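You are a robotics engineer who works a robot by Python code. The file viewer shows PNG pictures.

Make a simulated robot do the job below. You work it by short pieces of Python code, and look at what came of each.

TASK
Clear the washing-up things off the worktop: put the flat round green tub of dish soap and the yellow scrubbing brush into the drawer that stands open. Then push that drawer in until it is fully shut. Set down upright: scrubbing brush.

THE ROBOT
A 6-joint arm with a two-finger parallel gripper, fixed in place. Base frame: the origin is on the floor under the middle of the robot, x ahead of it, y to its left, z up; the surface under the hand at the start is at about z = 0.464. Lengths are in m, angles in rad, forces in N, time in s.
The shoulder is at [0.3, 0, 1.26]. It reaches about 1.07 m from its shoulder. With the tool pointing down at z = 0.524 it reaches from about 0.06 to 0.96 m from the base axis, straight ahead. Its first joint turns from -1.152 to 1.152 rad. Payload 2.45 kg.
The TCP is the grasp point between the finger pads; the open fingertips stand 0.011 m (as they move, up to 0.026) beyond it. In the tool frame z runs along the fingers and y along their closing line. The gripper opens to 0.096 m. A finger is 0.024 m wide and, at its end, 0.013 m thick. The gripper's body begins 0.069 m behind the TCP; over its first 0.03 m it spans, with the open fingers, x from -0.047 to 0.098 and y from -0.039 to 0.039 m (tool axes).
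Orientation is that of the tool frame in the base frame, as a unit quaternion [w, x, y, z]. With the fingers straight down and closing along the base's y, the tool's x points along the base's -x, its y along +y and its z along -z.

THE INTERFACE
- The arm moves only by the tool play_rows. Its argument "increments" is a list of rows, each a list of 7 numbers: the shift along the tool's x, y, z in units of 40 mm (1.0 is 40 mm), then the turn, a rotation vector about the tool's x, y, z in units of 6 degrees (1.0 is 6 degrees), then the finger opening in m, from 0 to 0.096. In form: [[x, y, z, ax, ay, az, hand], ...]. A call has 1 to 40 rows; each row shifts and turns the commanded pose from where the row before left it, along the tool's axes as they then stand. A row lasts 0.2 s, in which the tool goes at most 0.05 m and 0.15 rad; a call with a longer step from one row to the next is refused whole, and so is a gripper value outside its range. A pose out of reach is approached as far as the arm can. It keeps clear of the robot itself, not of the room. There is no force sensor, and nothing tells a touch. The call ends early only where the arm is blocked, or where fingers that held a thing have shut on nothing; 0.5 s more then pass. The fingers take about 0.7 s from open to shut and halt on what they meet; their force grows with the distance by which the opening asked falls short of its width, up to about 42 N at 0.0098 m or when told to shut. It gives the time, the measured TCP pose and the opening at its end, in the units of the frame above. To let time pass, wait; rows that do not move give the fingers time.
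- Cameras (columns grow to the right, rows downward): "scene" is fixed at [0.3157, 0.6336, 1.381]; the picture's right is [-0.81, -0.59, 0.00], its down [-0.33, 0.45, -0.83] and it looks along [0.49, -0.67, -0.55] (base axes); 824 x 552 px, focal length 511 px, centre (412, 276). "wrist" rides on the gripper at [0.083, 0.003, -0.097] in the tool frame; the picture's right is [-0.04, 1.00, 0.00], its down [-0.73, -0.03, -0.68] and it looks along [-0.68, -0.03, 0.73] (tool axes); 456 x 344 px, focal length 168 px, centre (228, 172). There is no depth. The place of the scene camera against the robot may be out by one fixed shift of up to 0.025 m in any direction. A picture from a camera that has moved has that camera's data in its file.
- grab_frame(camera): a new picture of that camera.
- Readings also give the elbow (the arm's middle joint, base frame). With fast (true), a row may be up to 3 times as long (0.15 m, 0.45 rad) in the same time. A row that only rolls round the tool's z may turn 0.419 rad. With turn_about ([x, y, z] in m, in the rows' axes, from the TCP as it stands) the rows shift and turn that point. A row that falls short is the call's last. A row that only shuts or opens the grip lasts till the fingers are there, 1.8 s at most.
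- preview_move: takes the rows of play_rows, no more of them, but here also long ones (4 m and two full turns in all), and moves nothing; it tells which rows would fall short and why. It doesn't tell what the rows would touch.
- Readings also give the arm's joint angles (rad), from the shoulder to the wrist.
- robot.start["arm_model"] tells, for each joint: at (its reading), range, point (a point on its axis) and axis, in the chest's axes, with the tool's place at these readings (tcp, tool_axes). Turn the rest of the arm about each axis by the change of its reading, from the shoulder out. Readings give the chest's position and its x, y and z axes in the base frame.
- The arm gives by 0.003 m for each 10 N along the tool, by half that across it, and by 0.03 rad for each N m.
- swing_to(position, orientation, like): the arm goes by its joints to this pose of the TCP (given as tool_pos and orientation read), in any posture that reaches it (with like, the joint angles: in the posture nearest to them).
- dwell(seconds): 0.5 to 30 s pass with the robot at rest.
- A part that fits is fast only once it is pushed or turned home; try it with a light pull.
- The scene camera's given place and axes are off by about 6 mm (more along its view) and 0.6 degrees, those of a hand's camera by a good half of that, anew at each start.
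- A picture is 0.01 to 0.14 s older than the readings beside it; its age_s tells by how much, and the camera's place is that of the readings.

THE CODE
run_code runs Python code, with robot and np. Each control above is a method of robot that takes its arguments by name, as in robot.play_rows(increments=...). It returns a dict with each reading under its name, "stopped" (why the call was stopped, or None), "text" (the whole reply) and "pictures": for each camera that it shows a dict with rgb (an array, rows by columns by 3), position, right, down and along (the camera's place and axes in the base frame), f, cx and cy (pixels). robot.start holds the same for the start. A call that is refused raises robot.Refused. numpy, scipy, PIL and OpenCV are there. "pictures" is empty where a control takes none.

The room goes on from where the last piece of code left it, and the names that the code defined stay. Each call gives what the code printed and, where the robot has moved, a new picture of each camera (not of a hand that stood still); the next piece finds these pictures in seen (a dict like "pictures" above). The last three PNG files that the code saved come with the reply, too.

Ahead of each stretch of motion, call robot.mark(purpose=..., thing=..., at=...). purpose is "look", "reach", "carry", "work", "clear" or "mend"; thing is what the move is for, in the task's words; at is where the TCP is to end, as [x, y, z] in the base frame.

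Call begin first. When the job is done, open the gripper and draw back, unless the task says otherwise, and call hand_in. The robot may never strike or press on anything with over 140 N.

Request:
begin()

```text
The code runs in /workdir/runs/start0.
time_s: 0.0
tool_pos: [0.7475, 0.0032, 0.6744]
orientation: [-0.001, 0.0, 1.0, 0.0]
finger_gap: 0.0961
joint angles: [-0.005, 0.037, 0.0, 1.843, 0.0, -1.88, 0.005]
elbow: [0.3562, -0.0008, 0.8159]
chest position: [0.3023, -0.0004, 1.2593]
chest axes: [[1.0, 0.0, -0.0017], [0.0, 1.0, -0.0001], [0.0017, 0.0001, 1.0]]
at 0 s; pictures: scene, wrist
```

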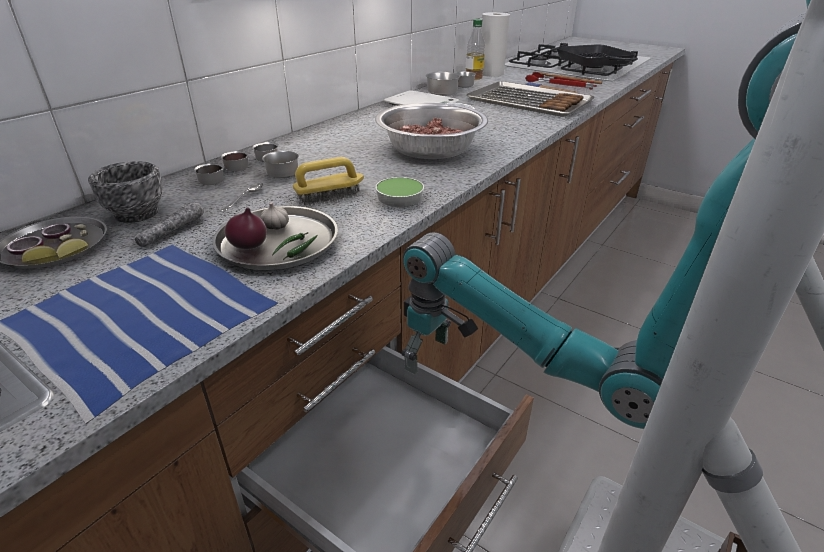

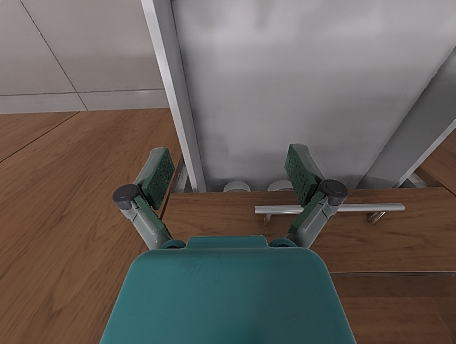

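```python
import numpy as np, cv2
from PIL import Image
s=robot.start
for k,v in s.items():
    if k not in('pictures',): print(k, v)
for c,p in s['pictures'].items():
    print(c,{k:v for k,v in p.items() if k!='rgb'})
sc=s['pictures']['scene']; w0=s['pictures']['wrist']
def zoom(p,box,k,name):
    im=Image.fromarray(p['rgb'] if isinstance(p,dict) else p).crop(box); im=im.resize((im.width*k,im.height*k),Image.BICUBIC); im.save(name)
zoom(sc,(270,130,450,230),7,'a.png')
zoom(sc,(200,270,560,552),4,'b.png')
zoom(w0,(0,0,456,344),3,'c.png')
```

```text
stopped None
text time_s: 0.0
tool_pos: [0.7475, 0.0032, 0.6744]
orientation: [-0.001, 0.0, 1.0, 0.0]
finger_gap: 0.0961
joint angles: [-0.005, 0.037, 0.0, 1.843, 0.0, -1.88, 0.005]
elbow: [0.3562, -0.0008, 0.8159]
chest position: [0.3023, -0.0004, 1.2593]
chest axes: [[1.0, 0.0, -0.0017], [0.0, 1.0, -0.0001], [0.0017, 0.0001, 1.0]]
time_s 0.0
tool_pos [0.7475, 0.0032, 0.6744]
orientation [-0.001, 0.0, 1.0, 0.0]
finger_gap 0.0961
joint angles [-0.005, 0.037, 0.0, 1.843, 0.0, -1.88, 0.005]
elbow [0.3562, -0.0008, 0.8159]
chest position [0.3023, -0.0004, 1.2593]
chest axes [[1.0, 0.0, -0.0017], [0.0, 1.0, -0.0001], [0.0017, 0.0001, 1.0]]
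arm_model {'at': [-0.00576, 0.03613, 0.0, 1.84359, 0.0, -1.87885, 0.00593], 'range': [[-1.11701, 1.11701], [-1.46608, 2.16421], [0.0, 0.0], [0.03491, 2.56563], [-2.86234, 2.86234], [-2.00713, 2.00713], [-3.00197, 3.00197]], 'point': [[-0.0023, -0.0002, 0.1009], [-0.0022, -0.0001, 0.0009], [0.0029, -0.0001, -0.1326], [0.0557, 0.0002, -0.4424], [0.1886, 0.001, -0.4429], [0.4442, 0.0025, -0.3609], [0.4444, 0.0025, -0.4309]], 'axis': [[0.0017, 0.0001, -1.0], [0.0058, -1.0, -0.0001], [0.0, 0.0, 0.0], [0.0058, -1.0, -0.0001], [0.9521, 0.0055, 0.3056], [0.0058, -1.0, -0.0001], [0.0025, 0.0001, -1.0]], 'slides': [False, False, False, False, False, False, False], 'tcp': [0.4447, 0.0025, -0.5825], 'tool_axes': [[-1.0, 0.0001, -0.0025], [0.0001, 1.0, 0.0001], [0.0025, 0.0001, -1.0]]}
scene {'position': array([0.3157, 0.6336, 1.381 ]), 'right': array([-0.808 , -0.5892,  0.    ]), 'down': array([-0.3261,  0.4472, -0.8329]), 'along': array([ 0.4907, -0.673 , -0.5534]), 'f': 511.3, 'cx': 412.0, 'cy': 276.0, 'age_s': 0.101}
wrist {'position': array([0.6625, 0.0062, 0.771 ]), 'right': array([ 0.04  ,  0.9992, -0.    ]), 'down': array([ 0.7341, -0.0295,  0.6785]), 'along': array([ 0.678 , -0.0271, -0.7347]), 'f': 168.5, 'cx': 228.0, 'cy': 172.0, 'age_s': 0.042}
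at 0 s; pictures: a.png, b.png, c.png
```

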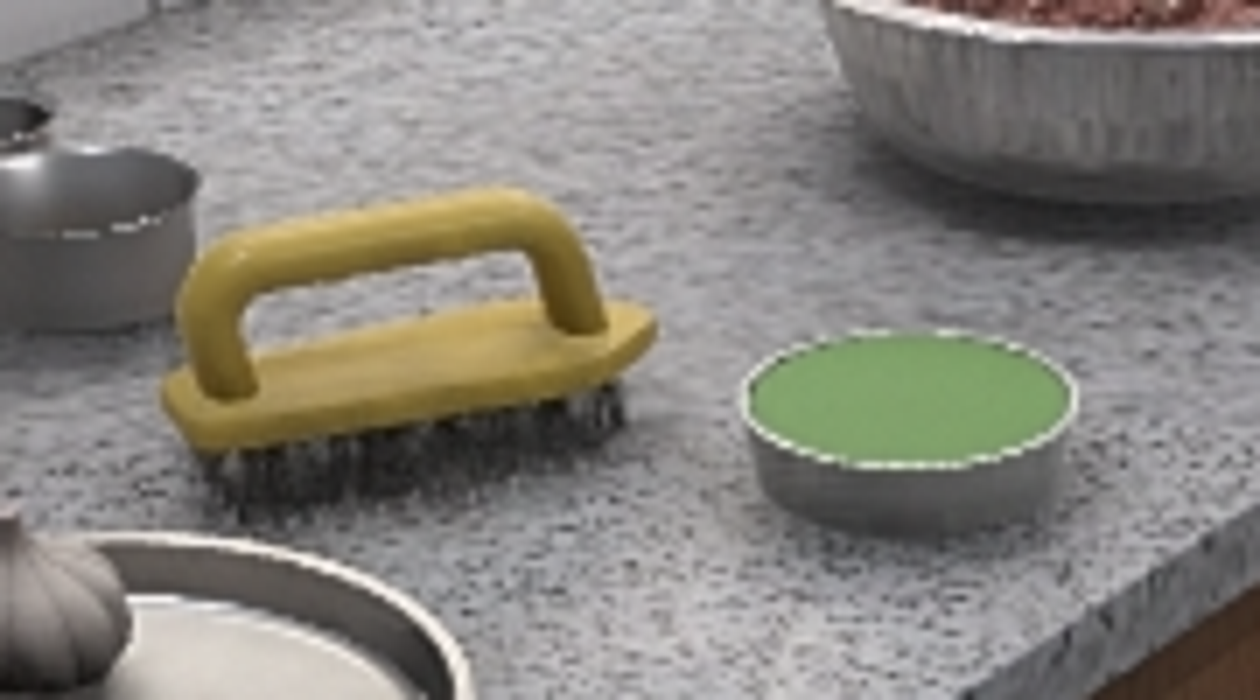

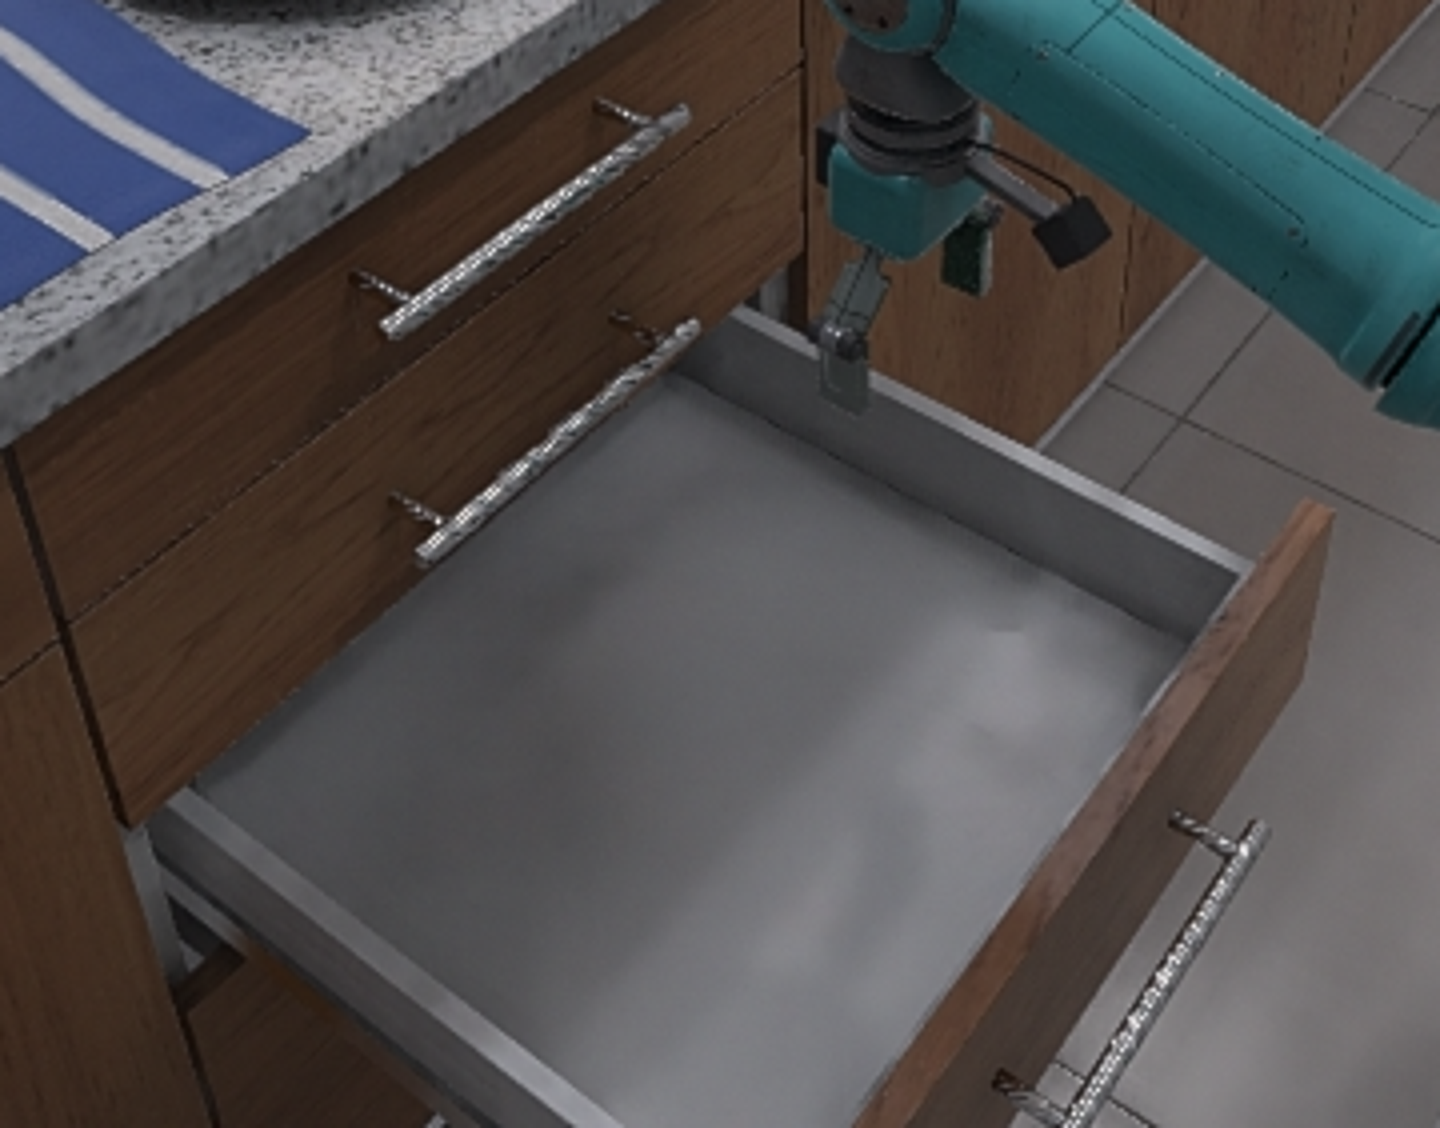

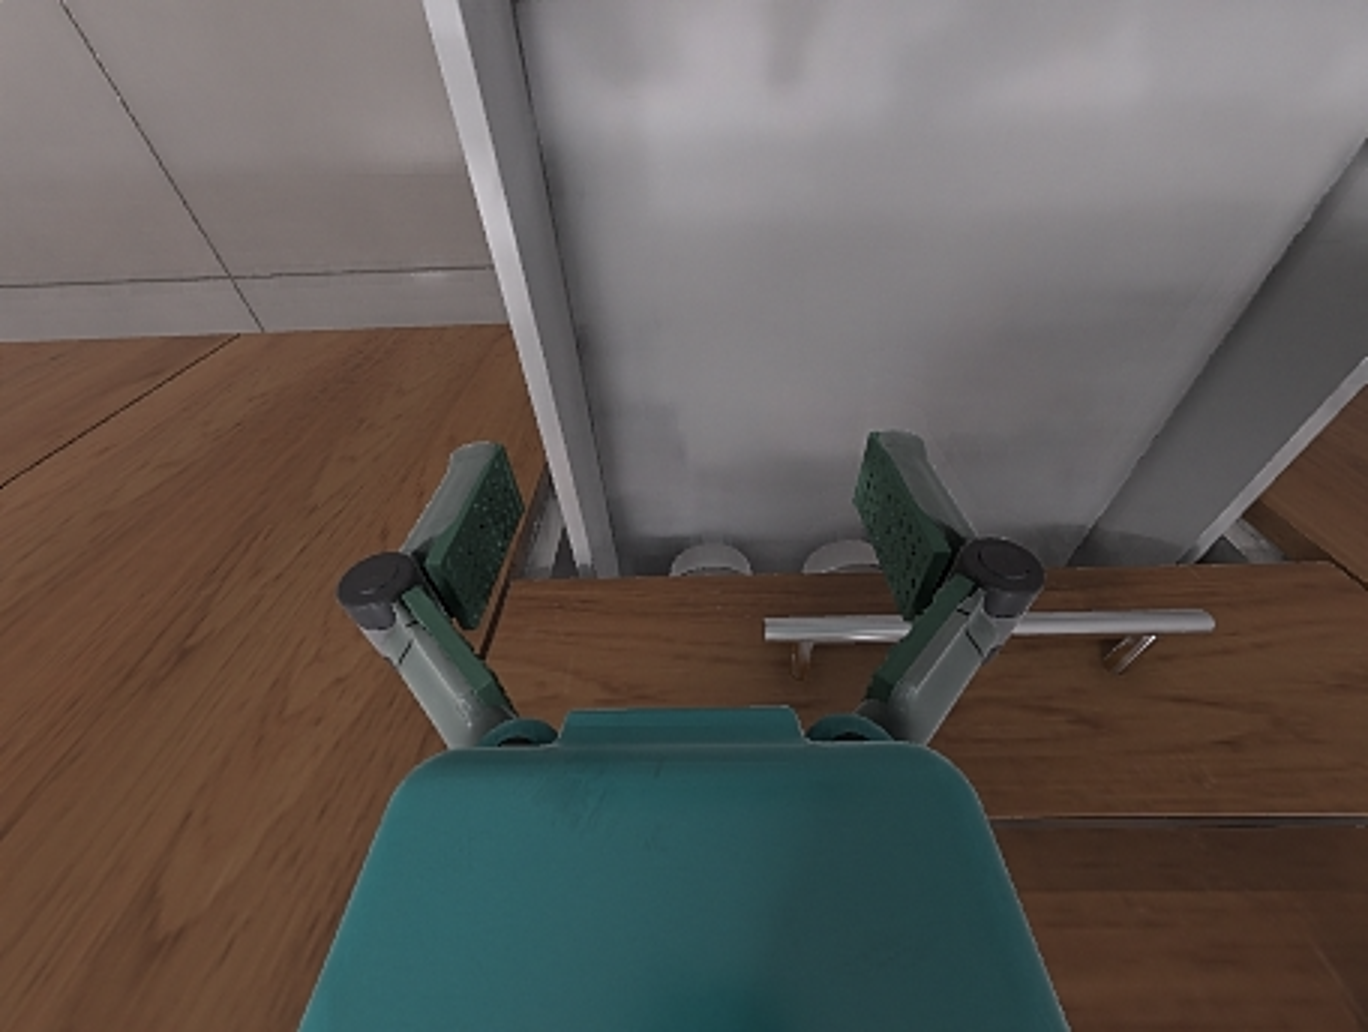

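```python
np.set_printoptions(precision=4,suppress=True)
def ray(p,u,v):
    d=np.array(p['along'])+np.array(p['right'])*(u-p['cx'])/p['f']+np.array(p['down'])*(v-p['cy'])/p['f']
    return np.array(p['position'],float), d/np.linalg.norm(d)
def hit(p,u,v,ax,val):
    o,d=ray(p,u,v); return o+d*(val-o[ax])/d[ax]
def proj(p,X):
    d=np.array(X)-p['position']; z=d@p['along']
    return np.stack([p['cx']+p['f']*(d@p['right'])/z, p['cy']+p['f']*(d@p['down'])/z],-1)
def tri(*obs):
    A=np.zeros((3,3));b=np.zeros(3);R=[]
    for p,u,v in obs:
        o,d=ray(p,u,v);M=np.eye(3)-np.outer(d,d);A+=M;b+=M@o;R.append((M,o))
    X=np.linalg.solve(A,b); return X,[M@(X-o) for M,o in R]
B=lambda x,y:(200+x/4,270+y/4)
C=lambda x,y:(x/3,y/3)
for n,a,b in [('h2R',B(695,325),C(765,629)),('h2L',B(422,558),C(1213,621)),('d2 botR',B(803,252),C(511,580)),('d2 botL',B(130,828),C(1330,562)),('postR',B(617,317),C(799,674)),('postL',B(393,498),C(1113,665)),('fingerL',B(846,410),C(893,436)),('fingerR',B(968,292),C(480,447))]:
    print(n,tri((sc,*a),(w0,*b)))
print('fingertips proj', proj(sc,[0.7475,0.0032+0.054,0.6634]),B(846,410),proj(sc,[0.7475,0.0032-0.054,0.6634]),B(968,292))
for n,a in [('floor R back',B(675,372)),('floor R front',B(1188,640))]:
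    print(n,hit(sc,*a,2,0.464))
for n,a in [('floor R',C(515,10)),('floor R',C(618,570)),('floor L',C(1068,563)),('floor L',C(1366,142))]:
    print(n,hit(w0,*a,2,0.464))
zoom(sc,(380,220,500,390),7,'a.png')
```

```text
h2R (array([0.8524, 0.0311, 0.6488]), [array([-0.0042,  0.0028, -0.0055]), array([ 0.0042, -0.0028,  0.0055])])
h2L (array([0.8555, 0.224 , 0.6464]), [array([-0.0042,  0.0013, -0.0039]), array([ 0.0042, -0.0013,  0.0039])])
d2 botR (array([ 0.8888, -0.1075,  0.586 ]), [array([-0.0033,  0.0039, -0.0061]), array([ 0.0033, -0.0039,  0.0061])])
d2 botL (array([0.8993, 0.3704, 0.5771]), [array([-0.0039,  0.0008, -0.0031]), array([ 0.0039, -0.0008,  0.0031])])
postR (array([0.8909, 0.05  , 0.6482]), [array([-0.0037,  0.003 , -0.0053]), array([ 0.0037, -0.003 ,  0.0053])])
postL (array([0.8959, 0.2049, 0.6434]), [array([-0.0042,  0.0019, -0.0044]), array([ 0.0042, -0.0019,  0.0044])])
fingerL (array([0.736 , 0.0521, 0.6746]), [array([-0.0051,  0.0003, -0.0033]), array([ 0.0051, -0.0003,  0.0033])])
fingerR (array([ 0.7258, -0.0386,  0.6898]), [array([-0.0054,  0.0009, -0.0041]), array([ 0.0054, -0.0009,  0.0041])])
fingertips proj [407.2407 378.1209] (411.5, 372.5) [437.9827 348.0938] (442.0, 343.0)
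floor R back [ 0.98   -0.0881  0.464 ]
floor R front [ 0.61   -0.0918  0.464 ]
floor R [ 0.6473 -0.0658  0.464 ]
floor R [ 1.0107 -0.0683  0.464 ]
floor L [1.0175 0.3395 0.464 ]
floor L [0.7094 0.3395 0.464 ]
at 0 s; pictures: a.png
```

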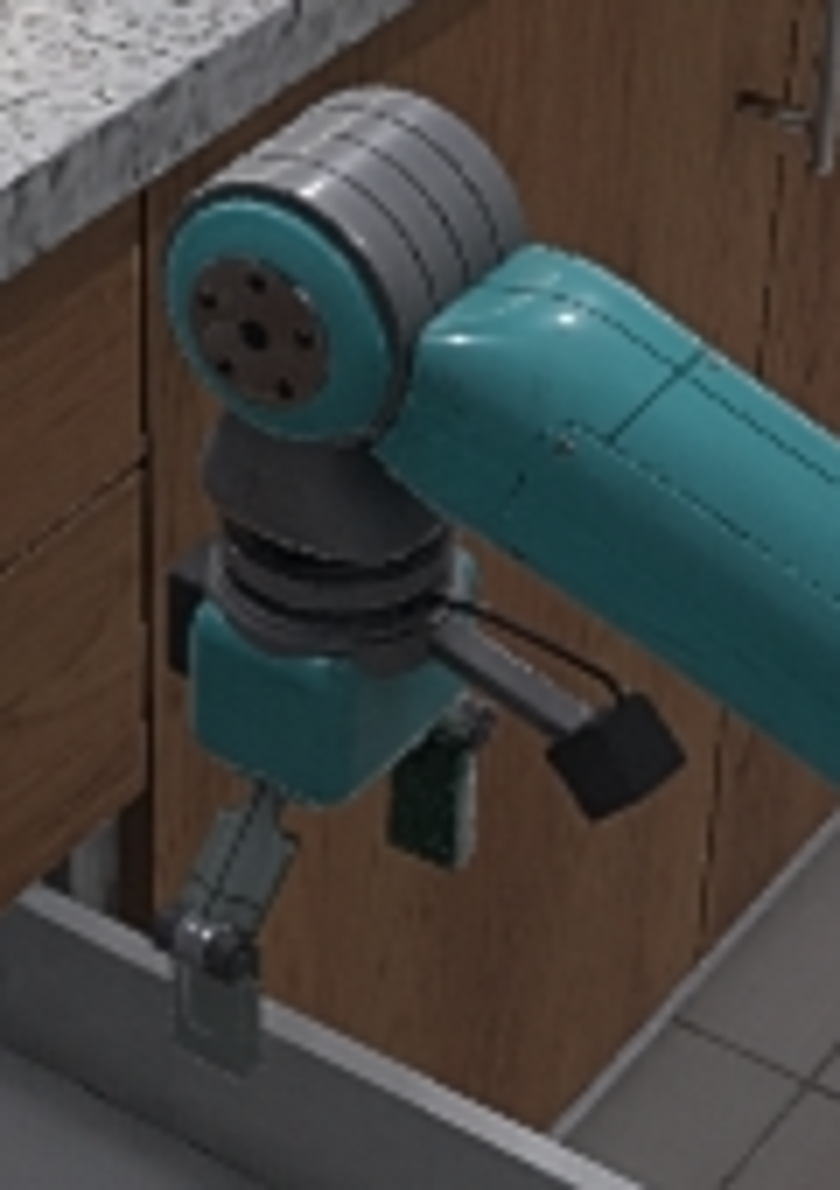

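```python
from scipy.optimize import least_squares
from scipy.spatial.transform import Rotation as Rot, Slerp
A7=lambda x,y:(380+x/7,220+y/7)
def corr(p,dt,dr):
    R=Rot.from_rotvec(dr); q=dict(p); q['position']=np.array(p['position'])+dt
    for k in('right','down','along'): q[k]=R.apply(np.array(p[k]))
    return q
pairs=[(B(695,325),C(765,629)),(B(422,558),C(1213,621)),(B(803,252),C(511,580)),(B(130,828),C(1330,562)),(B(617,317),C(799,674)),(B(393,498),C(1113,665))]
known=[((0.7595,0.0642,0.6634),A7(180,1037)),((0.7355,0.0642,0.6634),A7(250,1075)),((0.7595,-0.0448,0.6634),A7(388,845)),((0.7355,-0.0448,0.6634),A7(452,870))]
def res(x):
    S=corr(sc,x[:3],x[3:6]);W=corr(w0,x[6:9],x[9:12]);r=[x[:3]/0.015,x[3:6]/0.007,x[6:9]/0.002,x[9:12]/0.004]
    P=x[12:30].reshape(6,3); zf=x[30]
    for X,(a,b) in zip(P,pairs): r+= [(proj(S,X)-a)/0.8,(proj(W,X)-b)/0.8]
    for X,a in known: r.append((proj(S,X)-a)/1.0)
    r.append((proj(S,w0['position']-0.012*w0['along'])-A7(617,755))/3)
    for i in (0,2,4): r.append([(P[i,2]-P[i+1,2])/0.001])
    r.append([(zf-0.464)/0.003])
    a=hit(W,*C(515,10),2,zf);b=hit(W,*C(618,570),2,zf)
    for q in (B(675,372),B(1188,640)):
        c=hit(S,*q,2,zf); r.append([(c[1]-(a[1]+(b[1]-a[1])*(c[0]-a[0])/(b[0]-a[0])))/0.003])
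    return np.concatenate(r)
x0=np.r_[np.zeros(12),np.concatenate([tri((sc,*a),(w0,*b))[0] for a,b in pairs]),0.464]
f=least_squares(res,x0);print(f.x[:12],f.x[12:30].reshape(6,3),f.x[30],f.cost, np.sqrt(np.diag(np.linalg.inv(f.jac.T@f.jac)))[:6])
cs=f.x[:6].copy();S=corr(sc,cs[:3],cs[3:]);W0=corr(w0,f.x[6:9],f.x[9:12])
zoom(sc,(0,330,260,552),5,'a.png');zoom(sc,(560,20,720,220),6,'b.png')
```

```text
[-0.0048  0.0245 -0.004  -0.0009 -0.0015 -0.0023  0.001   0.0003  0.0006
  0.001  -0.0008  0.001 ] [[ 0.8631  0.0367  0.6353]
 [ 0.8635  0.2391  0.6357]
 [ 0.9036 -0.111   0.5664]
 [ 0.9069  0.3885  0.5664]
 [ 0.9037  0.0567  0.634 ]
 [ 0.9048  0.2181  0.6335]] 0.46348264225747754 5.243510458953259 [0.0071 0.0079 0.0086 0.005  0.0057 0.0049]
at 0 s; pictures: a.png, b.png
```

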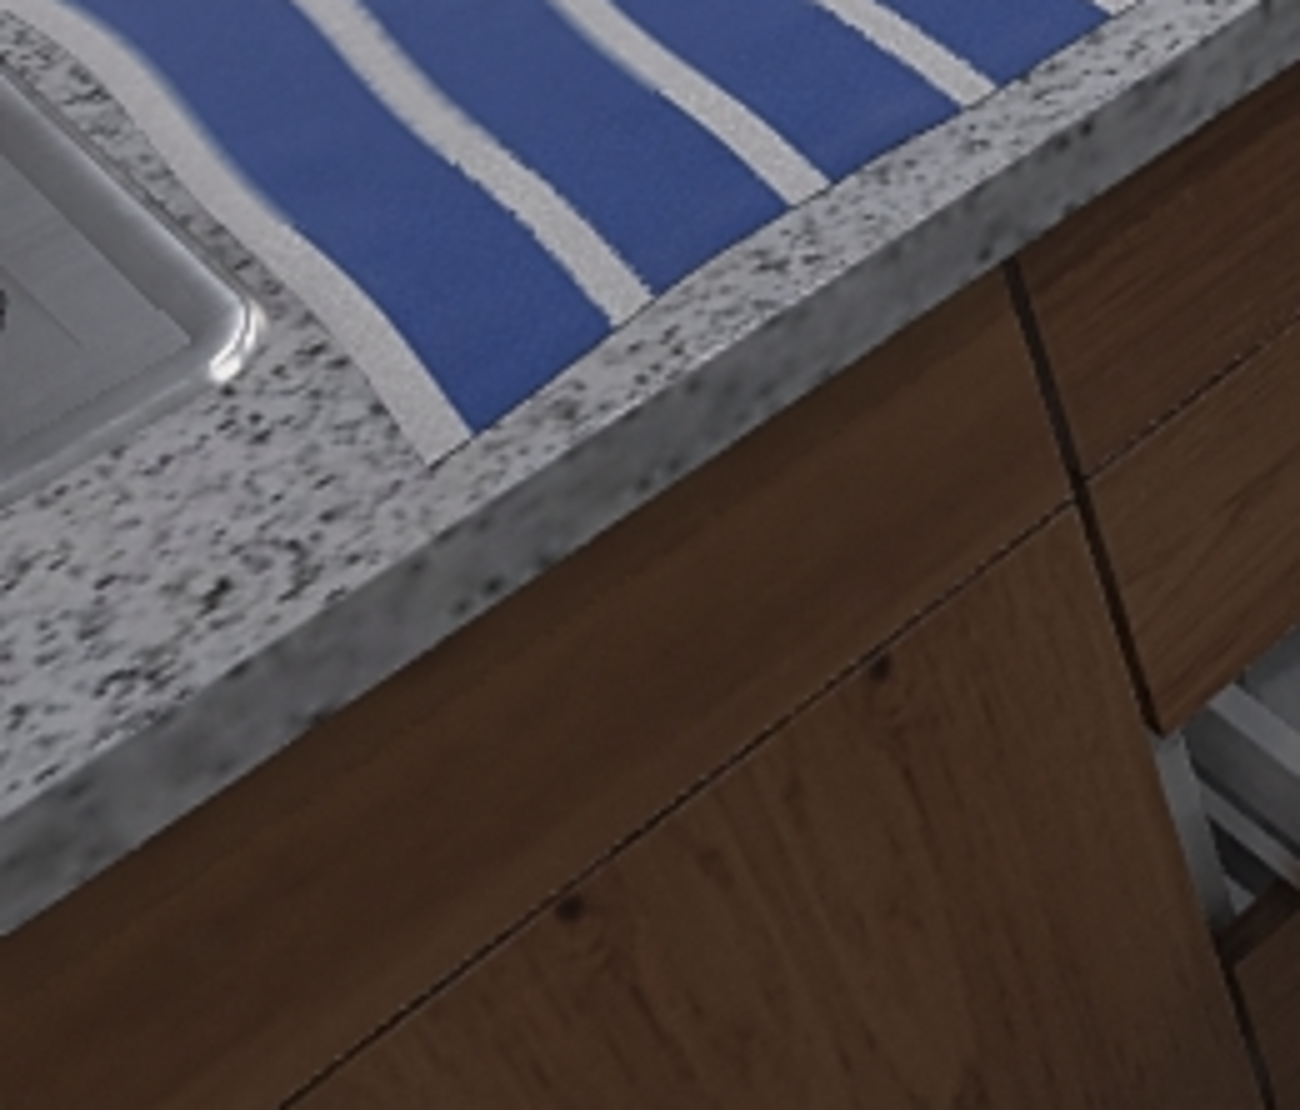

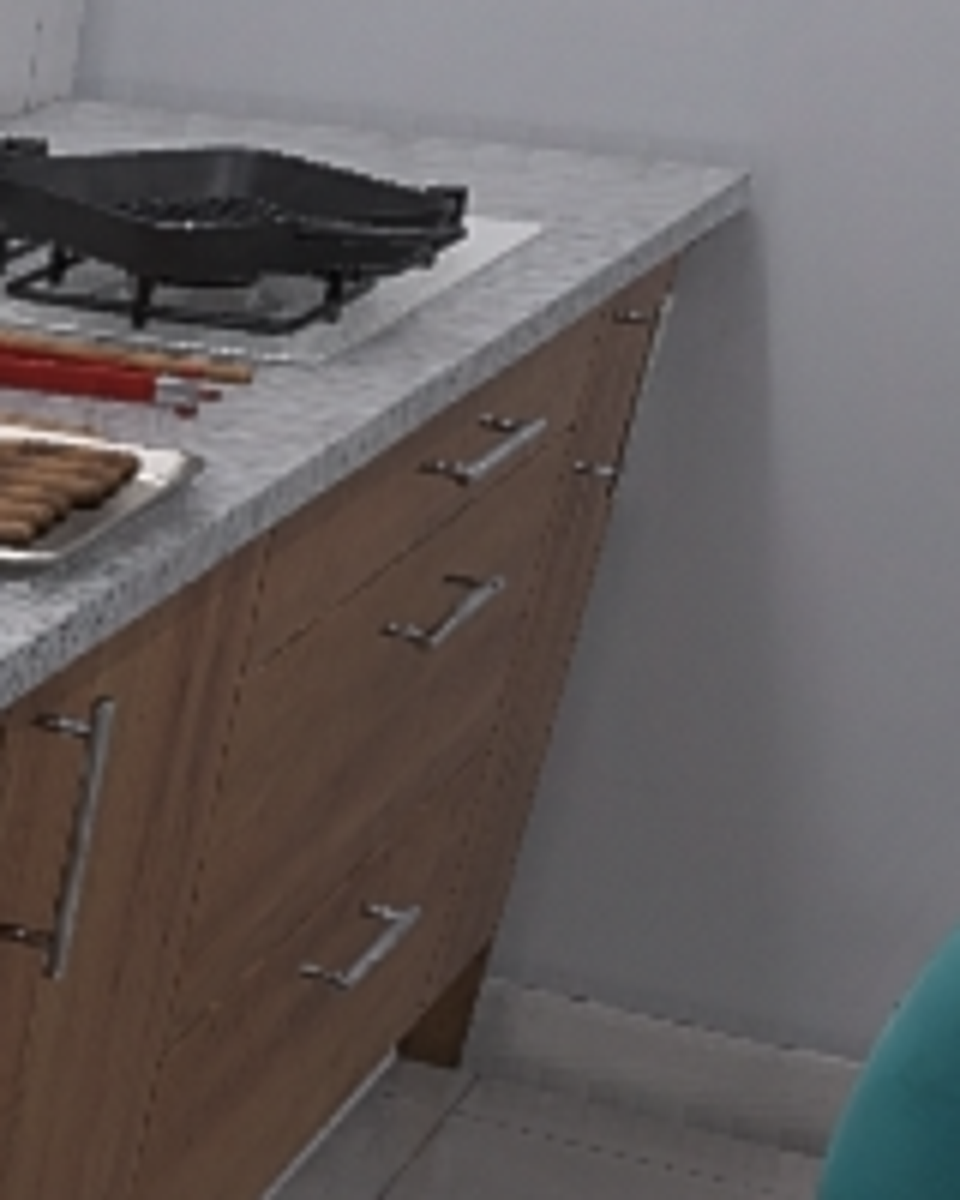

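```python
e=hit(S,560+680/6,20+258/6,0,0.905);print(e,hit(S,560+493/6,20+940/6,0,0.905), 'floor',hit(S,560+462/6,20+1065/6,2,0))
print(hit(S,560+748/6,20+174/6,1,e[1]),hit(S,560+746/6,20+208/6,1,e[1]),hit(S,560+75/6,20+98/6,1,e[1]))
for x in(0.85,0.86,0.87,0.88):
    print(x,hit(S,0,330+822/5,0,x),hit(S,1200/5,330+35/5,0,x),hit(S,560+748/6,20+174/6,0,x),hit(S,0,330+938/5,0,x))
print('drawer gap',hit(S,*B(68,622),0,0.905),hit(S,*B(803,65),0,0.905))
print('h1',hit(S,*B(385,330),0,0.8633),hit(S,*B(686,113),0,0.8633))
Z=lambda x,y:(270+x/7,130+y/7)
for zt in (0.86,0.87,0.88):
    print('zt',zt)
    for h in (0.03,):
        P=np.array([hit(S,*Z(*q),2,zt+h) for q in [(741,398),(1079,398),(910,329),(910,469)]]);print(P,np.linalg.norm(P[0]-P[1]),np.linalg.norm(P[2]-P[3]))
    print('tub bottom front',hit(S,*Z(910,538),2,zt))
    print('brush', hit(S,*Z(225,388),2,zt+0.035),hit(S,*Z(580,322),2,zt+0.035),hit(S,*Z(215,515),2,zt),hit(S,*Z(622,432),2,zt))
print('front top',hit(S,*B(1307,498),2,0.563),hit(S,*B(1335,512),2,0.563),hit(S,*B(1335,512),1,-0.111),hit(S,*B(1305,672),1,-0.111))
print('handle3',hit(S,*B(1260,825),1,0.037),hit(S,*B(1178,820),1,0.057),hit(S,*B(1000,1080),1,0.218))
print('side top',hit(S,*B(1243,578),1,-0.067),hit(S,*B(732,315),1,-0.067))
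```

```text
[ 0.905  -2.607   0.8005] [ 0.905  -2.5733  0.1476] floor [ 0.9068 -2.593   0.    ]
[ 0.8674 -2.607   0.8756] [ 0.8614 -2.607   0.8478] [ 1.4957 -2.607   0.8839]
0.85 [0.85   0.6525 0.8896] [0.85   0.3425 0.8919] [ 0.85   -2.505   0.8913] [0.85   0.6635 0.8618]
0.86 [0.86   0.6524 0.8806] [0.86   0.3366 0.8829] [ 0.86   -2.5637  0.8822] [0.86   0.6636 0.8522]
0.87 [0.87   0.6523 0.8716] [0.87   0.3308 0.8739] [ 0.87   -2.6224  0.8732] [0.87   0.6637 0.8427]
0.88 [0.88   0.6522 0.8625] [0.88   0.3249 0.8649] [ 0.88   -2.6811  0.8642] [0.88   0.6638 0.8331]
drawer gap [0.905  0.3882 0.7057] [ 0.905  -0.1154  0.7031]
h1 [0.8633 0.2384 0.7788] [0.8633 0.0355 0.7754]
zt 0.86
[[ 1.0341 -0.1937  0.89  ]
 [ 0.9424 -0.26    0.89  ]
 [ 1.0239 -0.274   0.89  ]
 [ 0.9544 -0.182   0.89  ]] 0.1131177301683538 0.11529425463471264
tub bottom front [ 0.9616 -0.191   0.86  ]
brush [ 1.1712 -0.0905  0.895 ] [ 1.1129 -0.2024  0.895 ] [ 1.1597 -0.0692  0.86  ] [ 1.0937 -0.1992  0.86  ]
zt 0.87
[[ 1.0192 -0.1762  0.9   ]
 [ 0.9294 -0.2411  0.9   ]
 [ 1.0092 -0.2548  0.9   ]
 [ 0.9411 -0.1648  0.9   ]] 0.11079515231327412 0.1129269875207599
tub bottom front [ 0.9491 -0.1745  0.87  ]
brush [ 1.1533 -0.0749  0.905 ] [ 1.0963 -0.1845  0.905 ] [ 1.1433 -0.0551  0.87  ] [ 1.0786 -0.1827  0.87  ]
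zt 0.88
[[ 1.0044 -0.1587  0.91  ]
 [ 0.9165 -0.2223  0.91  ]
 [ 0.9946 -0.2357  0.91  ]
 [ 0.9279 -0.1475  0.91  ]] 0.10847257445819429 0.11055972040680728
tub bottom front [ 0.9365 -0.1581  0.88  ]
brush [ 1.1355 -0.0594  0.915 ] [ 1.0797 -0.1667  0.915 ] [ 1.1269 -0.0411  0.88  ] [ 1.0634 -0.1661  0.88  ]
front top [ 0.5657 -0.1094  0.563 ] [ 0.5494 -0.109   0.563 ] [ 0.55   -0.111   0.5609] [ 0.5501 -0.111   0.4318]
handle3 [0.5122 0.037  0.4937] [0.5466 0.057  0.492 ] [0.5481 0.218  0.4898]
side top [ 0.5784 -0.067   0.5312] [ 0.9258 -0.067   0.5353]
at 0 s; pictures: none, as the robot has not moved
```

```python
am=s['arm_model'];CH=np.array(s['chest position']);CA=np.array(s['chest axes']).T
JP=np.array(am['point']);JA=np.array(am['axis']);J0=np.array(am['at']);JR=np.array(am['range']);IDX=[0,1,3,4,5,6]
def fk(q,full=False):
    R=np.eye(3);t=np.zeros(3);pts=[]
    for i in IDX:
        pts.append(CH+CA@(R@JP[i]+t))
        Ri=Rot.from_rotvec(JA[i]/np.linalg.norm(JA[i])*(q[i]-J0[i])).as_matrix()
        t=R@(JP[i]-Ri@JP[i])+t;R=R@Ri
    p=CH+CA@(R@np.array(am['tcp'])+t);Rt=Rot.from_matrix(CA@R@np.array(am['tool_axes']).T)
    return (p,Rt,np.array(pts)) if full else (p,Rt)
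def ik(p,R,q0):
    def r(x):
        q=np.zeros(7);q[IDX]=x;a,b=fk(q);return np.r_[a-p,0.2*(b*R.inv()).as_rotvec(),1e-4*(x-np.array(q0)[IDX])]
    f=least_squares(r,np.array(q0)[IDX]);q=np.zeros(7);q[IDX]=f.x
    return q,np.linalg.norm(f.fun[:6]),min(np.min((q-JR[:,0])[IDX]),np.min((JR[:,1]-q)[IDX]))
def Q(o): return Rot.from_quat([o[1],o[2],o[3],o[0]])
DOWN=Q([0,0,1,0])
def ori(tilt=0,az=0,roll=0):
    # tilt: from straight down toward azimuth az; roll about tool z
    return Rot.from_euler('z',az,degrees=True)*Rot.from_euler('y',-tilt,degrees=True)*DOWN*Rot.from_euler('z',roll,degrees=True)
q0=np.array(s['joint angles']);print(fk(q0)[0])
for n,p,R in [('up',(0.78,-0.1,0.95),ori(30)),('up',(0.80,-0.12,0.97),ori(35)),('view',(0.95,-0.197,0.98),ori(25)),('above',(1.025,-0.197,0.95),ori(15)),('behind',(1.025,-0.197,0.905),ori(12)),('pulled',(0.94,-0.197,0.905),ori(12)),('pulled',(0.94,-0.197,0.905),ori(15)),
   ('side+',(0.84,-0.197,0.895),ori(90,0,90)),('side-',(0.84,-0.197,0.895),ori(90,0,-90)),('pre+',(0.78,-0.197,0.895),ori(90,0,90)),
   ('place+',(0.78,0.05,0.52),ori(55,0,90)),('place-',(0.78,0.05,0.52),ori(55,0,-90)),('brush',(1.113,-0.118,0.955),ori(0,0,-63)),('brush',(1.113,-0.118,0.955),ori(0,0,117))]:
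    q,e,m=ik(np.array(p),R,q0);print(n,q,round(e,4),round(m,3),'x',R.apply([1,0,0]),'y',R.apply([0,1,0]),'elbow',fk(q,True)[2][2])
print(robot.preview_move(increments=[[0,0,-3,0,-3,0,0.096]])['text'])
```

```text
[0.7462 0.0017 0.6762]
up [ 0.2633  0.2093  0.      2.3561  0.1473 -2.0523 -0.1606] 0.0 -0.045 x [-0.866  0.    -0.5  ] y [0. 1. 0.] elbow [ 0.4282 -0.0351  0.8333]
up [ 0.3102  0.2447  0.      2.3395  0.1928 -1.9891 -0.1776] 0.0 0.018 x [-0.8192  0.     -0.5736] y [0. 1. 0.] elbow [ 0.4408 -0.0456  0.8383]
view [ 0.3396  0.6151  0.      1.7755  0.1535 -1.972  -0.2494] 0.0 0.035 x [-0.9063  0.     -0.4226] y [0. 1. 0.] elbow [ 0.574  -0.0973  0.9203]
above [ 0.2863  0.7924  0.      1.3733  0.0777 -1.913  -0.2508] 0.0 0.094 x [-0.9659  0.     -0.2588] y [0. 1. 0.] elbow [ 0.6319 -0.0982  0.9769]
behind [ 0.2818  0.7719  0.      1.2954  0.0604 -1.8653 -0.2583] 0.0 0.142 x [-0.9781  0.     -0.2079] y [0. 1. 0.] elbow [ 0.6267 -0.0951  0.9699]
pulled [ 0.3195  0.6015  0.      1.6169  0.0725 -2.0181 -0.2815] 0.0 -0.011 x [-0.9781  0.     -0.2079] y [0. 1. 0.] elbow [ 0.5714 -0.0903  0.9164]
pulled [ 0.3253  0.5777  0.      1.6524  0.0903 -1.9799 -0.2789] 0.0 0.027 x [-0.9659  0.     -0.2588] y [0. 1. 0.] elbow [ 0.5631 -0.0892  0.9097]
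side+ [ 0.5534 -0.1243  0.      2.006   1.1111 -0.6266  0.5487] 0.0 0.56 x [ 0.  1. -0.] y [0. 0. 1.] elbow [0.2879 0.007  0.8134]
side- [ 0.553  -0.1245  0.      2.0061  1.1108 -0.6263 -2.5928] 0.0 0.409 x [ 0. -1. -0.] y [-0.  0. -1.] elbow [0.2878 0.0071 0.8134]
pre+ [ 0.6507 -0.2376  0.      2.1077  1.2013 -0.707   0.4711] 0.0 0.458 x [ 0.  1. -0.] y [0. 0. 1.] elbow [0.2485 0.0387 0.8179]
place+ [-0.1675 -0.2183  0.      1.4515 -0.4629 -0.3108  2.1111] 0.0 0.891 x [ 0.  1. -0.] y [0.5736 0.     0.8192] elbow [ 0.2446 -0.01    0.8167]
place- [-0.168  -0.2183  0.      1.4514 -0.4643 -0.311  -1.0289] 0.0 0.949 x [ 0. -1. -0.] y [-0.5736  0.     -0.8192] elbow [ 0.2446 -0.01    0.8167]
brush [ 0.1435  1.18    0.      0.6158  0.     -1.7957 -1.243 ] 0.0 0.211 x [-0.454 -0.891  0.   ] y [-0.891  0.454  0.   ] elbow [ 0.723  -0.0616  1.1286]
brush [ 0.1437  1.1799  0.      0.616   0.     -1.7958  1.8984] 0.0 0.211 x [0.454 0.891 0.   ] y [ 0.891 -0.454  0.   ] elbow [ 0.723  -0.0617  1.1286]
every row is in reach
at 0 s; pictures: scene, wrist
```

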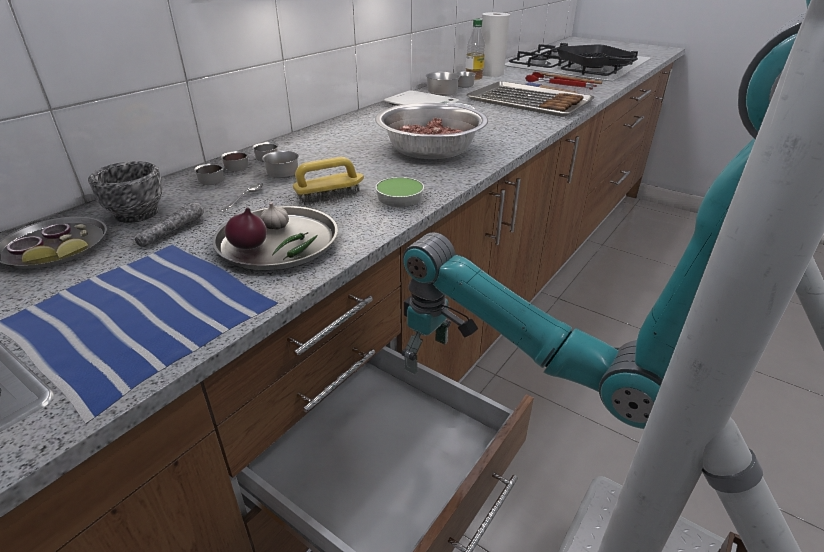

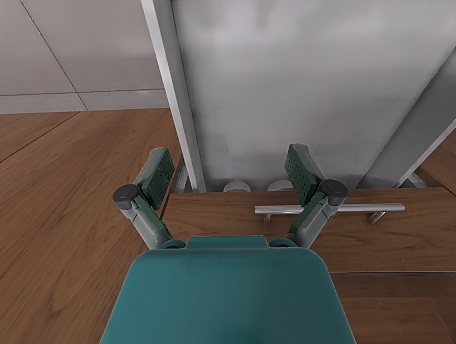

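```python
from scipy.interpolate import PchipInterpolator
state=dict(p=np.array(s['tool_pos']),R=Q(s['orientation']),g=0.096,q=q0.copy(),last=s)
log=[]
def path(wps,v=0.035,w=0.12,ease=True,start=None):
    st=start or state
    P=np.array([st['p']]+[a[0] for a in wps],float);Rs=[st['R']]+[a[1] for a in wps];G=np.array([st['g']]+[a[2] for a in wps])
    d=[max(np.linalg.norm(P[i+1]-P[i])/(wps[i][3] if len(wps[i])>3 else v),(Rs[i].inv()*Rs[i+1]).magnitude()/w,0.5) for i in range(len(wps))]
    T=np.r_[0,np.cumsum(d)];qs=[Rs[0].as_quat()]
    for R in Rs[1:]:
        a=R.as_quat();qs.append(a if a@qs[-1]>0 else -a)
    fp=PchipInterpolator(T,P);fq=PchipInterpolator(T,np.array(qs))
    n=int(np.ceil(T[-1]+(2 if ease and T[-1]>2 else 0)))
    while True:
        sp=np.array([min(1,(i+1)/3,(n-i)/3) for i in range(n)]) if ease else np.ones(n)
        t=np.minimum(np.cumsum(sp)/sp.sum()*T[-1],T[-1])
        poses=[(fp(a),Rot.from_quat(fq(a)),float(np.interp(a,T,G))) for a in t]
        rows=torows(poses,st);r=np.array(rows)
        if np.linalg.norm(r[:,:3],axis=1).max()*0.04<0.048 and np.linalg.norm(r[:,3:6],axis=1).max()*np.radians(6)<0.146: return poses
        n+=1
def torows(poses,st=None):
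    st=st or state;p,R=st['p'],st['R'];rows=[]
    for a,b,g in poses:
        rows.append([*map(float,R.inv().apply(a-p)/0.04),*map(float,(R.inv()*b).as_rotvec()/np.radians(6)),float(min(0.096,max(0,g)))]);p,R=a,b
    return rows
def check(poses,show=False):
    q=state['q'];mm=9;dq=0
    for a,b,g in poses:
        q2,e,m=ik(a,b,q);dq=max(dq,np.abs(q2-q).max());q=q2;mm=min(mm,m)
        if show or e>1e-3: print(a,q,round(e,4),round(m,3),round(g,3))
    t=robot.preview_move(increments=torows(poses)[:40])['text']
    print(len(poses),'rows; joint margin',round(mm,3),'max dq',round(dq,3),t);return t.startswith('every row is in reach')
def play(poses):
    r=robot.play_rows(increments=torows(poses));a,b,g=poses[-1]
    pm,Rm=np.array(r['tool_pos']),Q(r['orientation'])
    print('t',r['time_s'],'pos',pm,'err',pm-a,'rot err',(Rm*b.inv()).as_rotvec(),'gap',r['finger_gap'],'stopped',r['stopped'],r['joint angles'])
    if r['stopped']: print(r['text']);state.update(p=pm,R=Rm)
    else: state.update(p=np.array(a),R=b)
    state.update(g=g,q=np.array(r['joint angles']),last=r);log.append(r);return r
ps=path([((0.765,-0.08,0.85),ori(24),0.096),((0.815,-0.15,0.955),ori(34),0.085),((0.89,-0.19,0.975),ori(30),0.075)])
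if check(ps,True):
    robot.mark(purpose='reach',thing='green tub of dish soap',at=[1.03,-0.197,0.905])
    r=play(ps);w1=r['pictures']['wrist'];s1=r['pictures']['scene'];zoom(w1,(0,0,456,344),3,'a.png')
```

```text
[ 0.7476 -0.0012  0.6857] [ 0.0015  0.0306  0.      1.8745  0.     -1.8763 -0.0014] 0.0 0.131 0.096
[ 0.7482 -0.0102  0.7079] [ 0.0226  0.0159  0.      1.9471  0.0021 -1.8746 -0.0218] 0.0 0.132 0.096
[ 0.7502 -0.0243  0.7404] [ 0.0577  0.0035  0.      2.0411  0.0104 -1.8722 -0.0537] 0.0 0.135 0.096
[ 0.7533 -0.0391  0.772 ] [ 0.0965  0.0025  0.      2.1192  0.025  -1.8721 -0.086 ] 0.0 0.135 0.096
[ 0.7573 -0.0544  0.8027] [ 0.1383  0.0123  0.      2.1829  0.0457 -1.8764 -0.1175] 0.0 0.131 0.096
[ 0.762  -0.0703  0.8326] [ 0.1822  0.0326  0.      2.2336  0.0716 -1.8865 -0.1468] 0.0 0.121 0.096
[ 0.7675 -0.0867  0.862 ] [ 0.2273  0.0635  0.      2.2725  0.1021 -1.9026 -0.1727] 0.0 0.105 0.095
[ 0.7768 -0.1046  0.8937] [ 0.2742  0.1099  0.      2.2985  0.139  -1.9193 -0.194 ] 0.0 0.088 0.092
[ 0.7899 -0.1232  0.924 ] [ 0.3178  0.1689  0.      2.3031  0.1772 -1.934  -0.209 ] 0.0 0.073 0.089
[ 0.8061 -0.1415  0.9475] [ 0.3527  0.233   0.      2.2804  0.2076 -1.9461 -0.2199] 0.0 0.061 0.086
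[ 0.8259 -0.1584  0.9609] [ 0.3739  0.2986  0.      2.2258  0.2214 -1.9576 -0.2303] 0.0 0.049 0.083
[ 0.8549 -0.1745  0.9706] [ 0.3801  0.3809  0.      2.1323  0.2184 -1.9691 -0.2389] 0.0 0.038 0.079
[ 0.8779 -0.1849  0.9743] [ 0.3785  0.4408  0.      2.0501  0.2084 -1.9736 -0.2458] 0.0 0.034 0.076
[ 0.89  -0.19   0.975] [ 0.3766  0.4711  0.      2.0036  0.2013 -1.9744 -0.25  ] 0.0 0.033 0.075
14 rows; joint margin 0.033 max dq 0.094 every row is in reach
t 3.8 pos [ 0.8886 -0.1884  0.9762] err [-0.0014  0.0016  0.0012] rot err [ 0.001  -0.0003 -0.0039] gap 0.0755 stopped None [0.379, 0.469, 0.0, 2.016, 0.204, -1.984, -0.246]
Traceback (most recent call last):
  File "code6", line 43, in <module>
    r=play(ps);w1=r['pictures']['wrist'];s1=r['pictures']['scene'];zoom(w1,(0,0,456,344),3,'a.png')
                  ~~~~~~~~~~~~~^^^^^^^^^
KeyError: 'wrist'
at 4 s; pictures: scene, wrist
```

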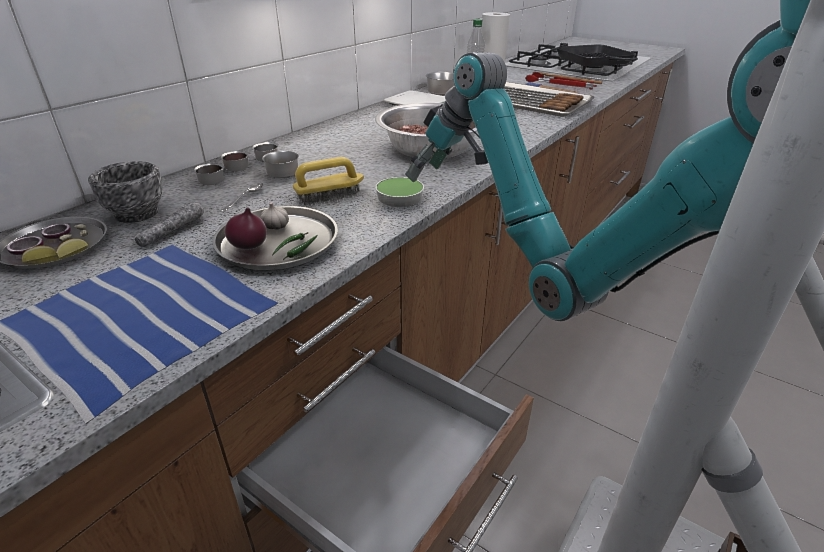

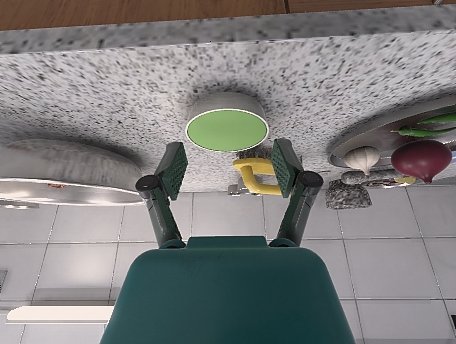

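```python
def grab(c,n=4):
    ps_=[robot.grab_frame(camera=c)['pictures'][c] for i in range(n)]
    p=dict(ps_[-1]);p['rgb']=np.mean([a['rgb'] for a in ps_],0).round().astype(np.uint8);return p
w1=seen['wrist'];s1=seen['scene']
print({k:v for k,v in w1.items() if k!='rgb'})
zoom(w1,(160,80,310,210),8,'a.png');zoom(w1,(0,0,456,220),3,'b.png');zoom(s1,(360,120,480,220),10,'c.png')
```

```text
{'position': array([ 0.7681, -0.1843,  1.0179]), 'right': array([0.0372, 0.999 , 0.0218]), 'down': array([ 0.2957, -0.0319,  0.9548]), 'along': array([ 0.9546, -0.0291, -0.2965]), 'f': 168.5, 'cx': 228.0, 'cy': 172.0, 'age_s': 0.02}
at 4 s; pictures: a.png, b.png, c.png
```

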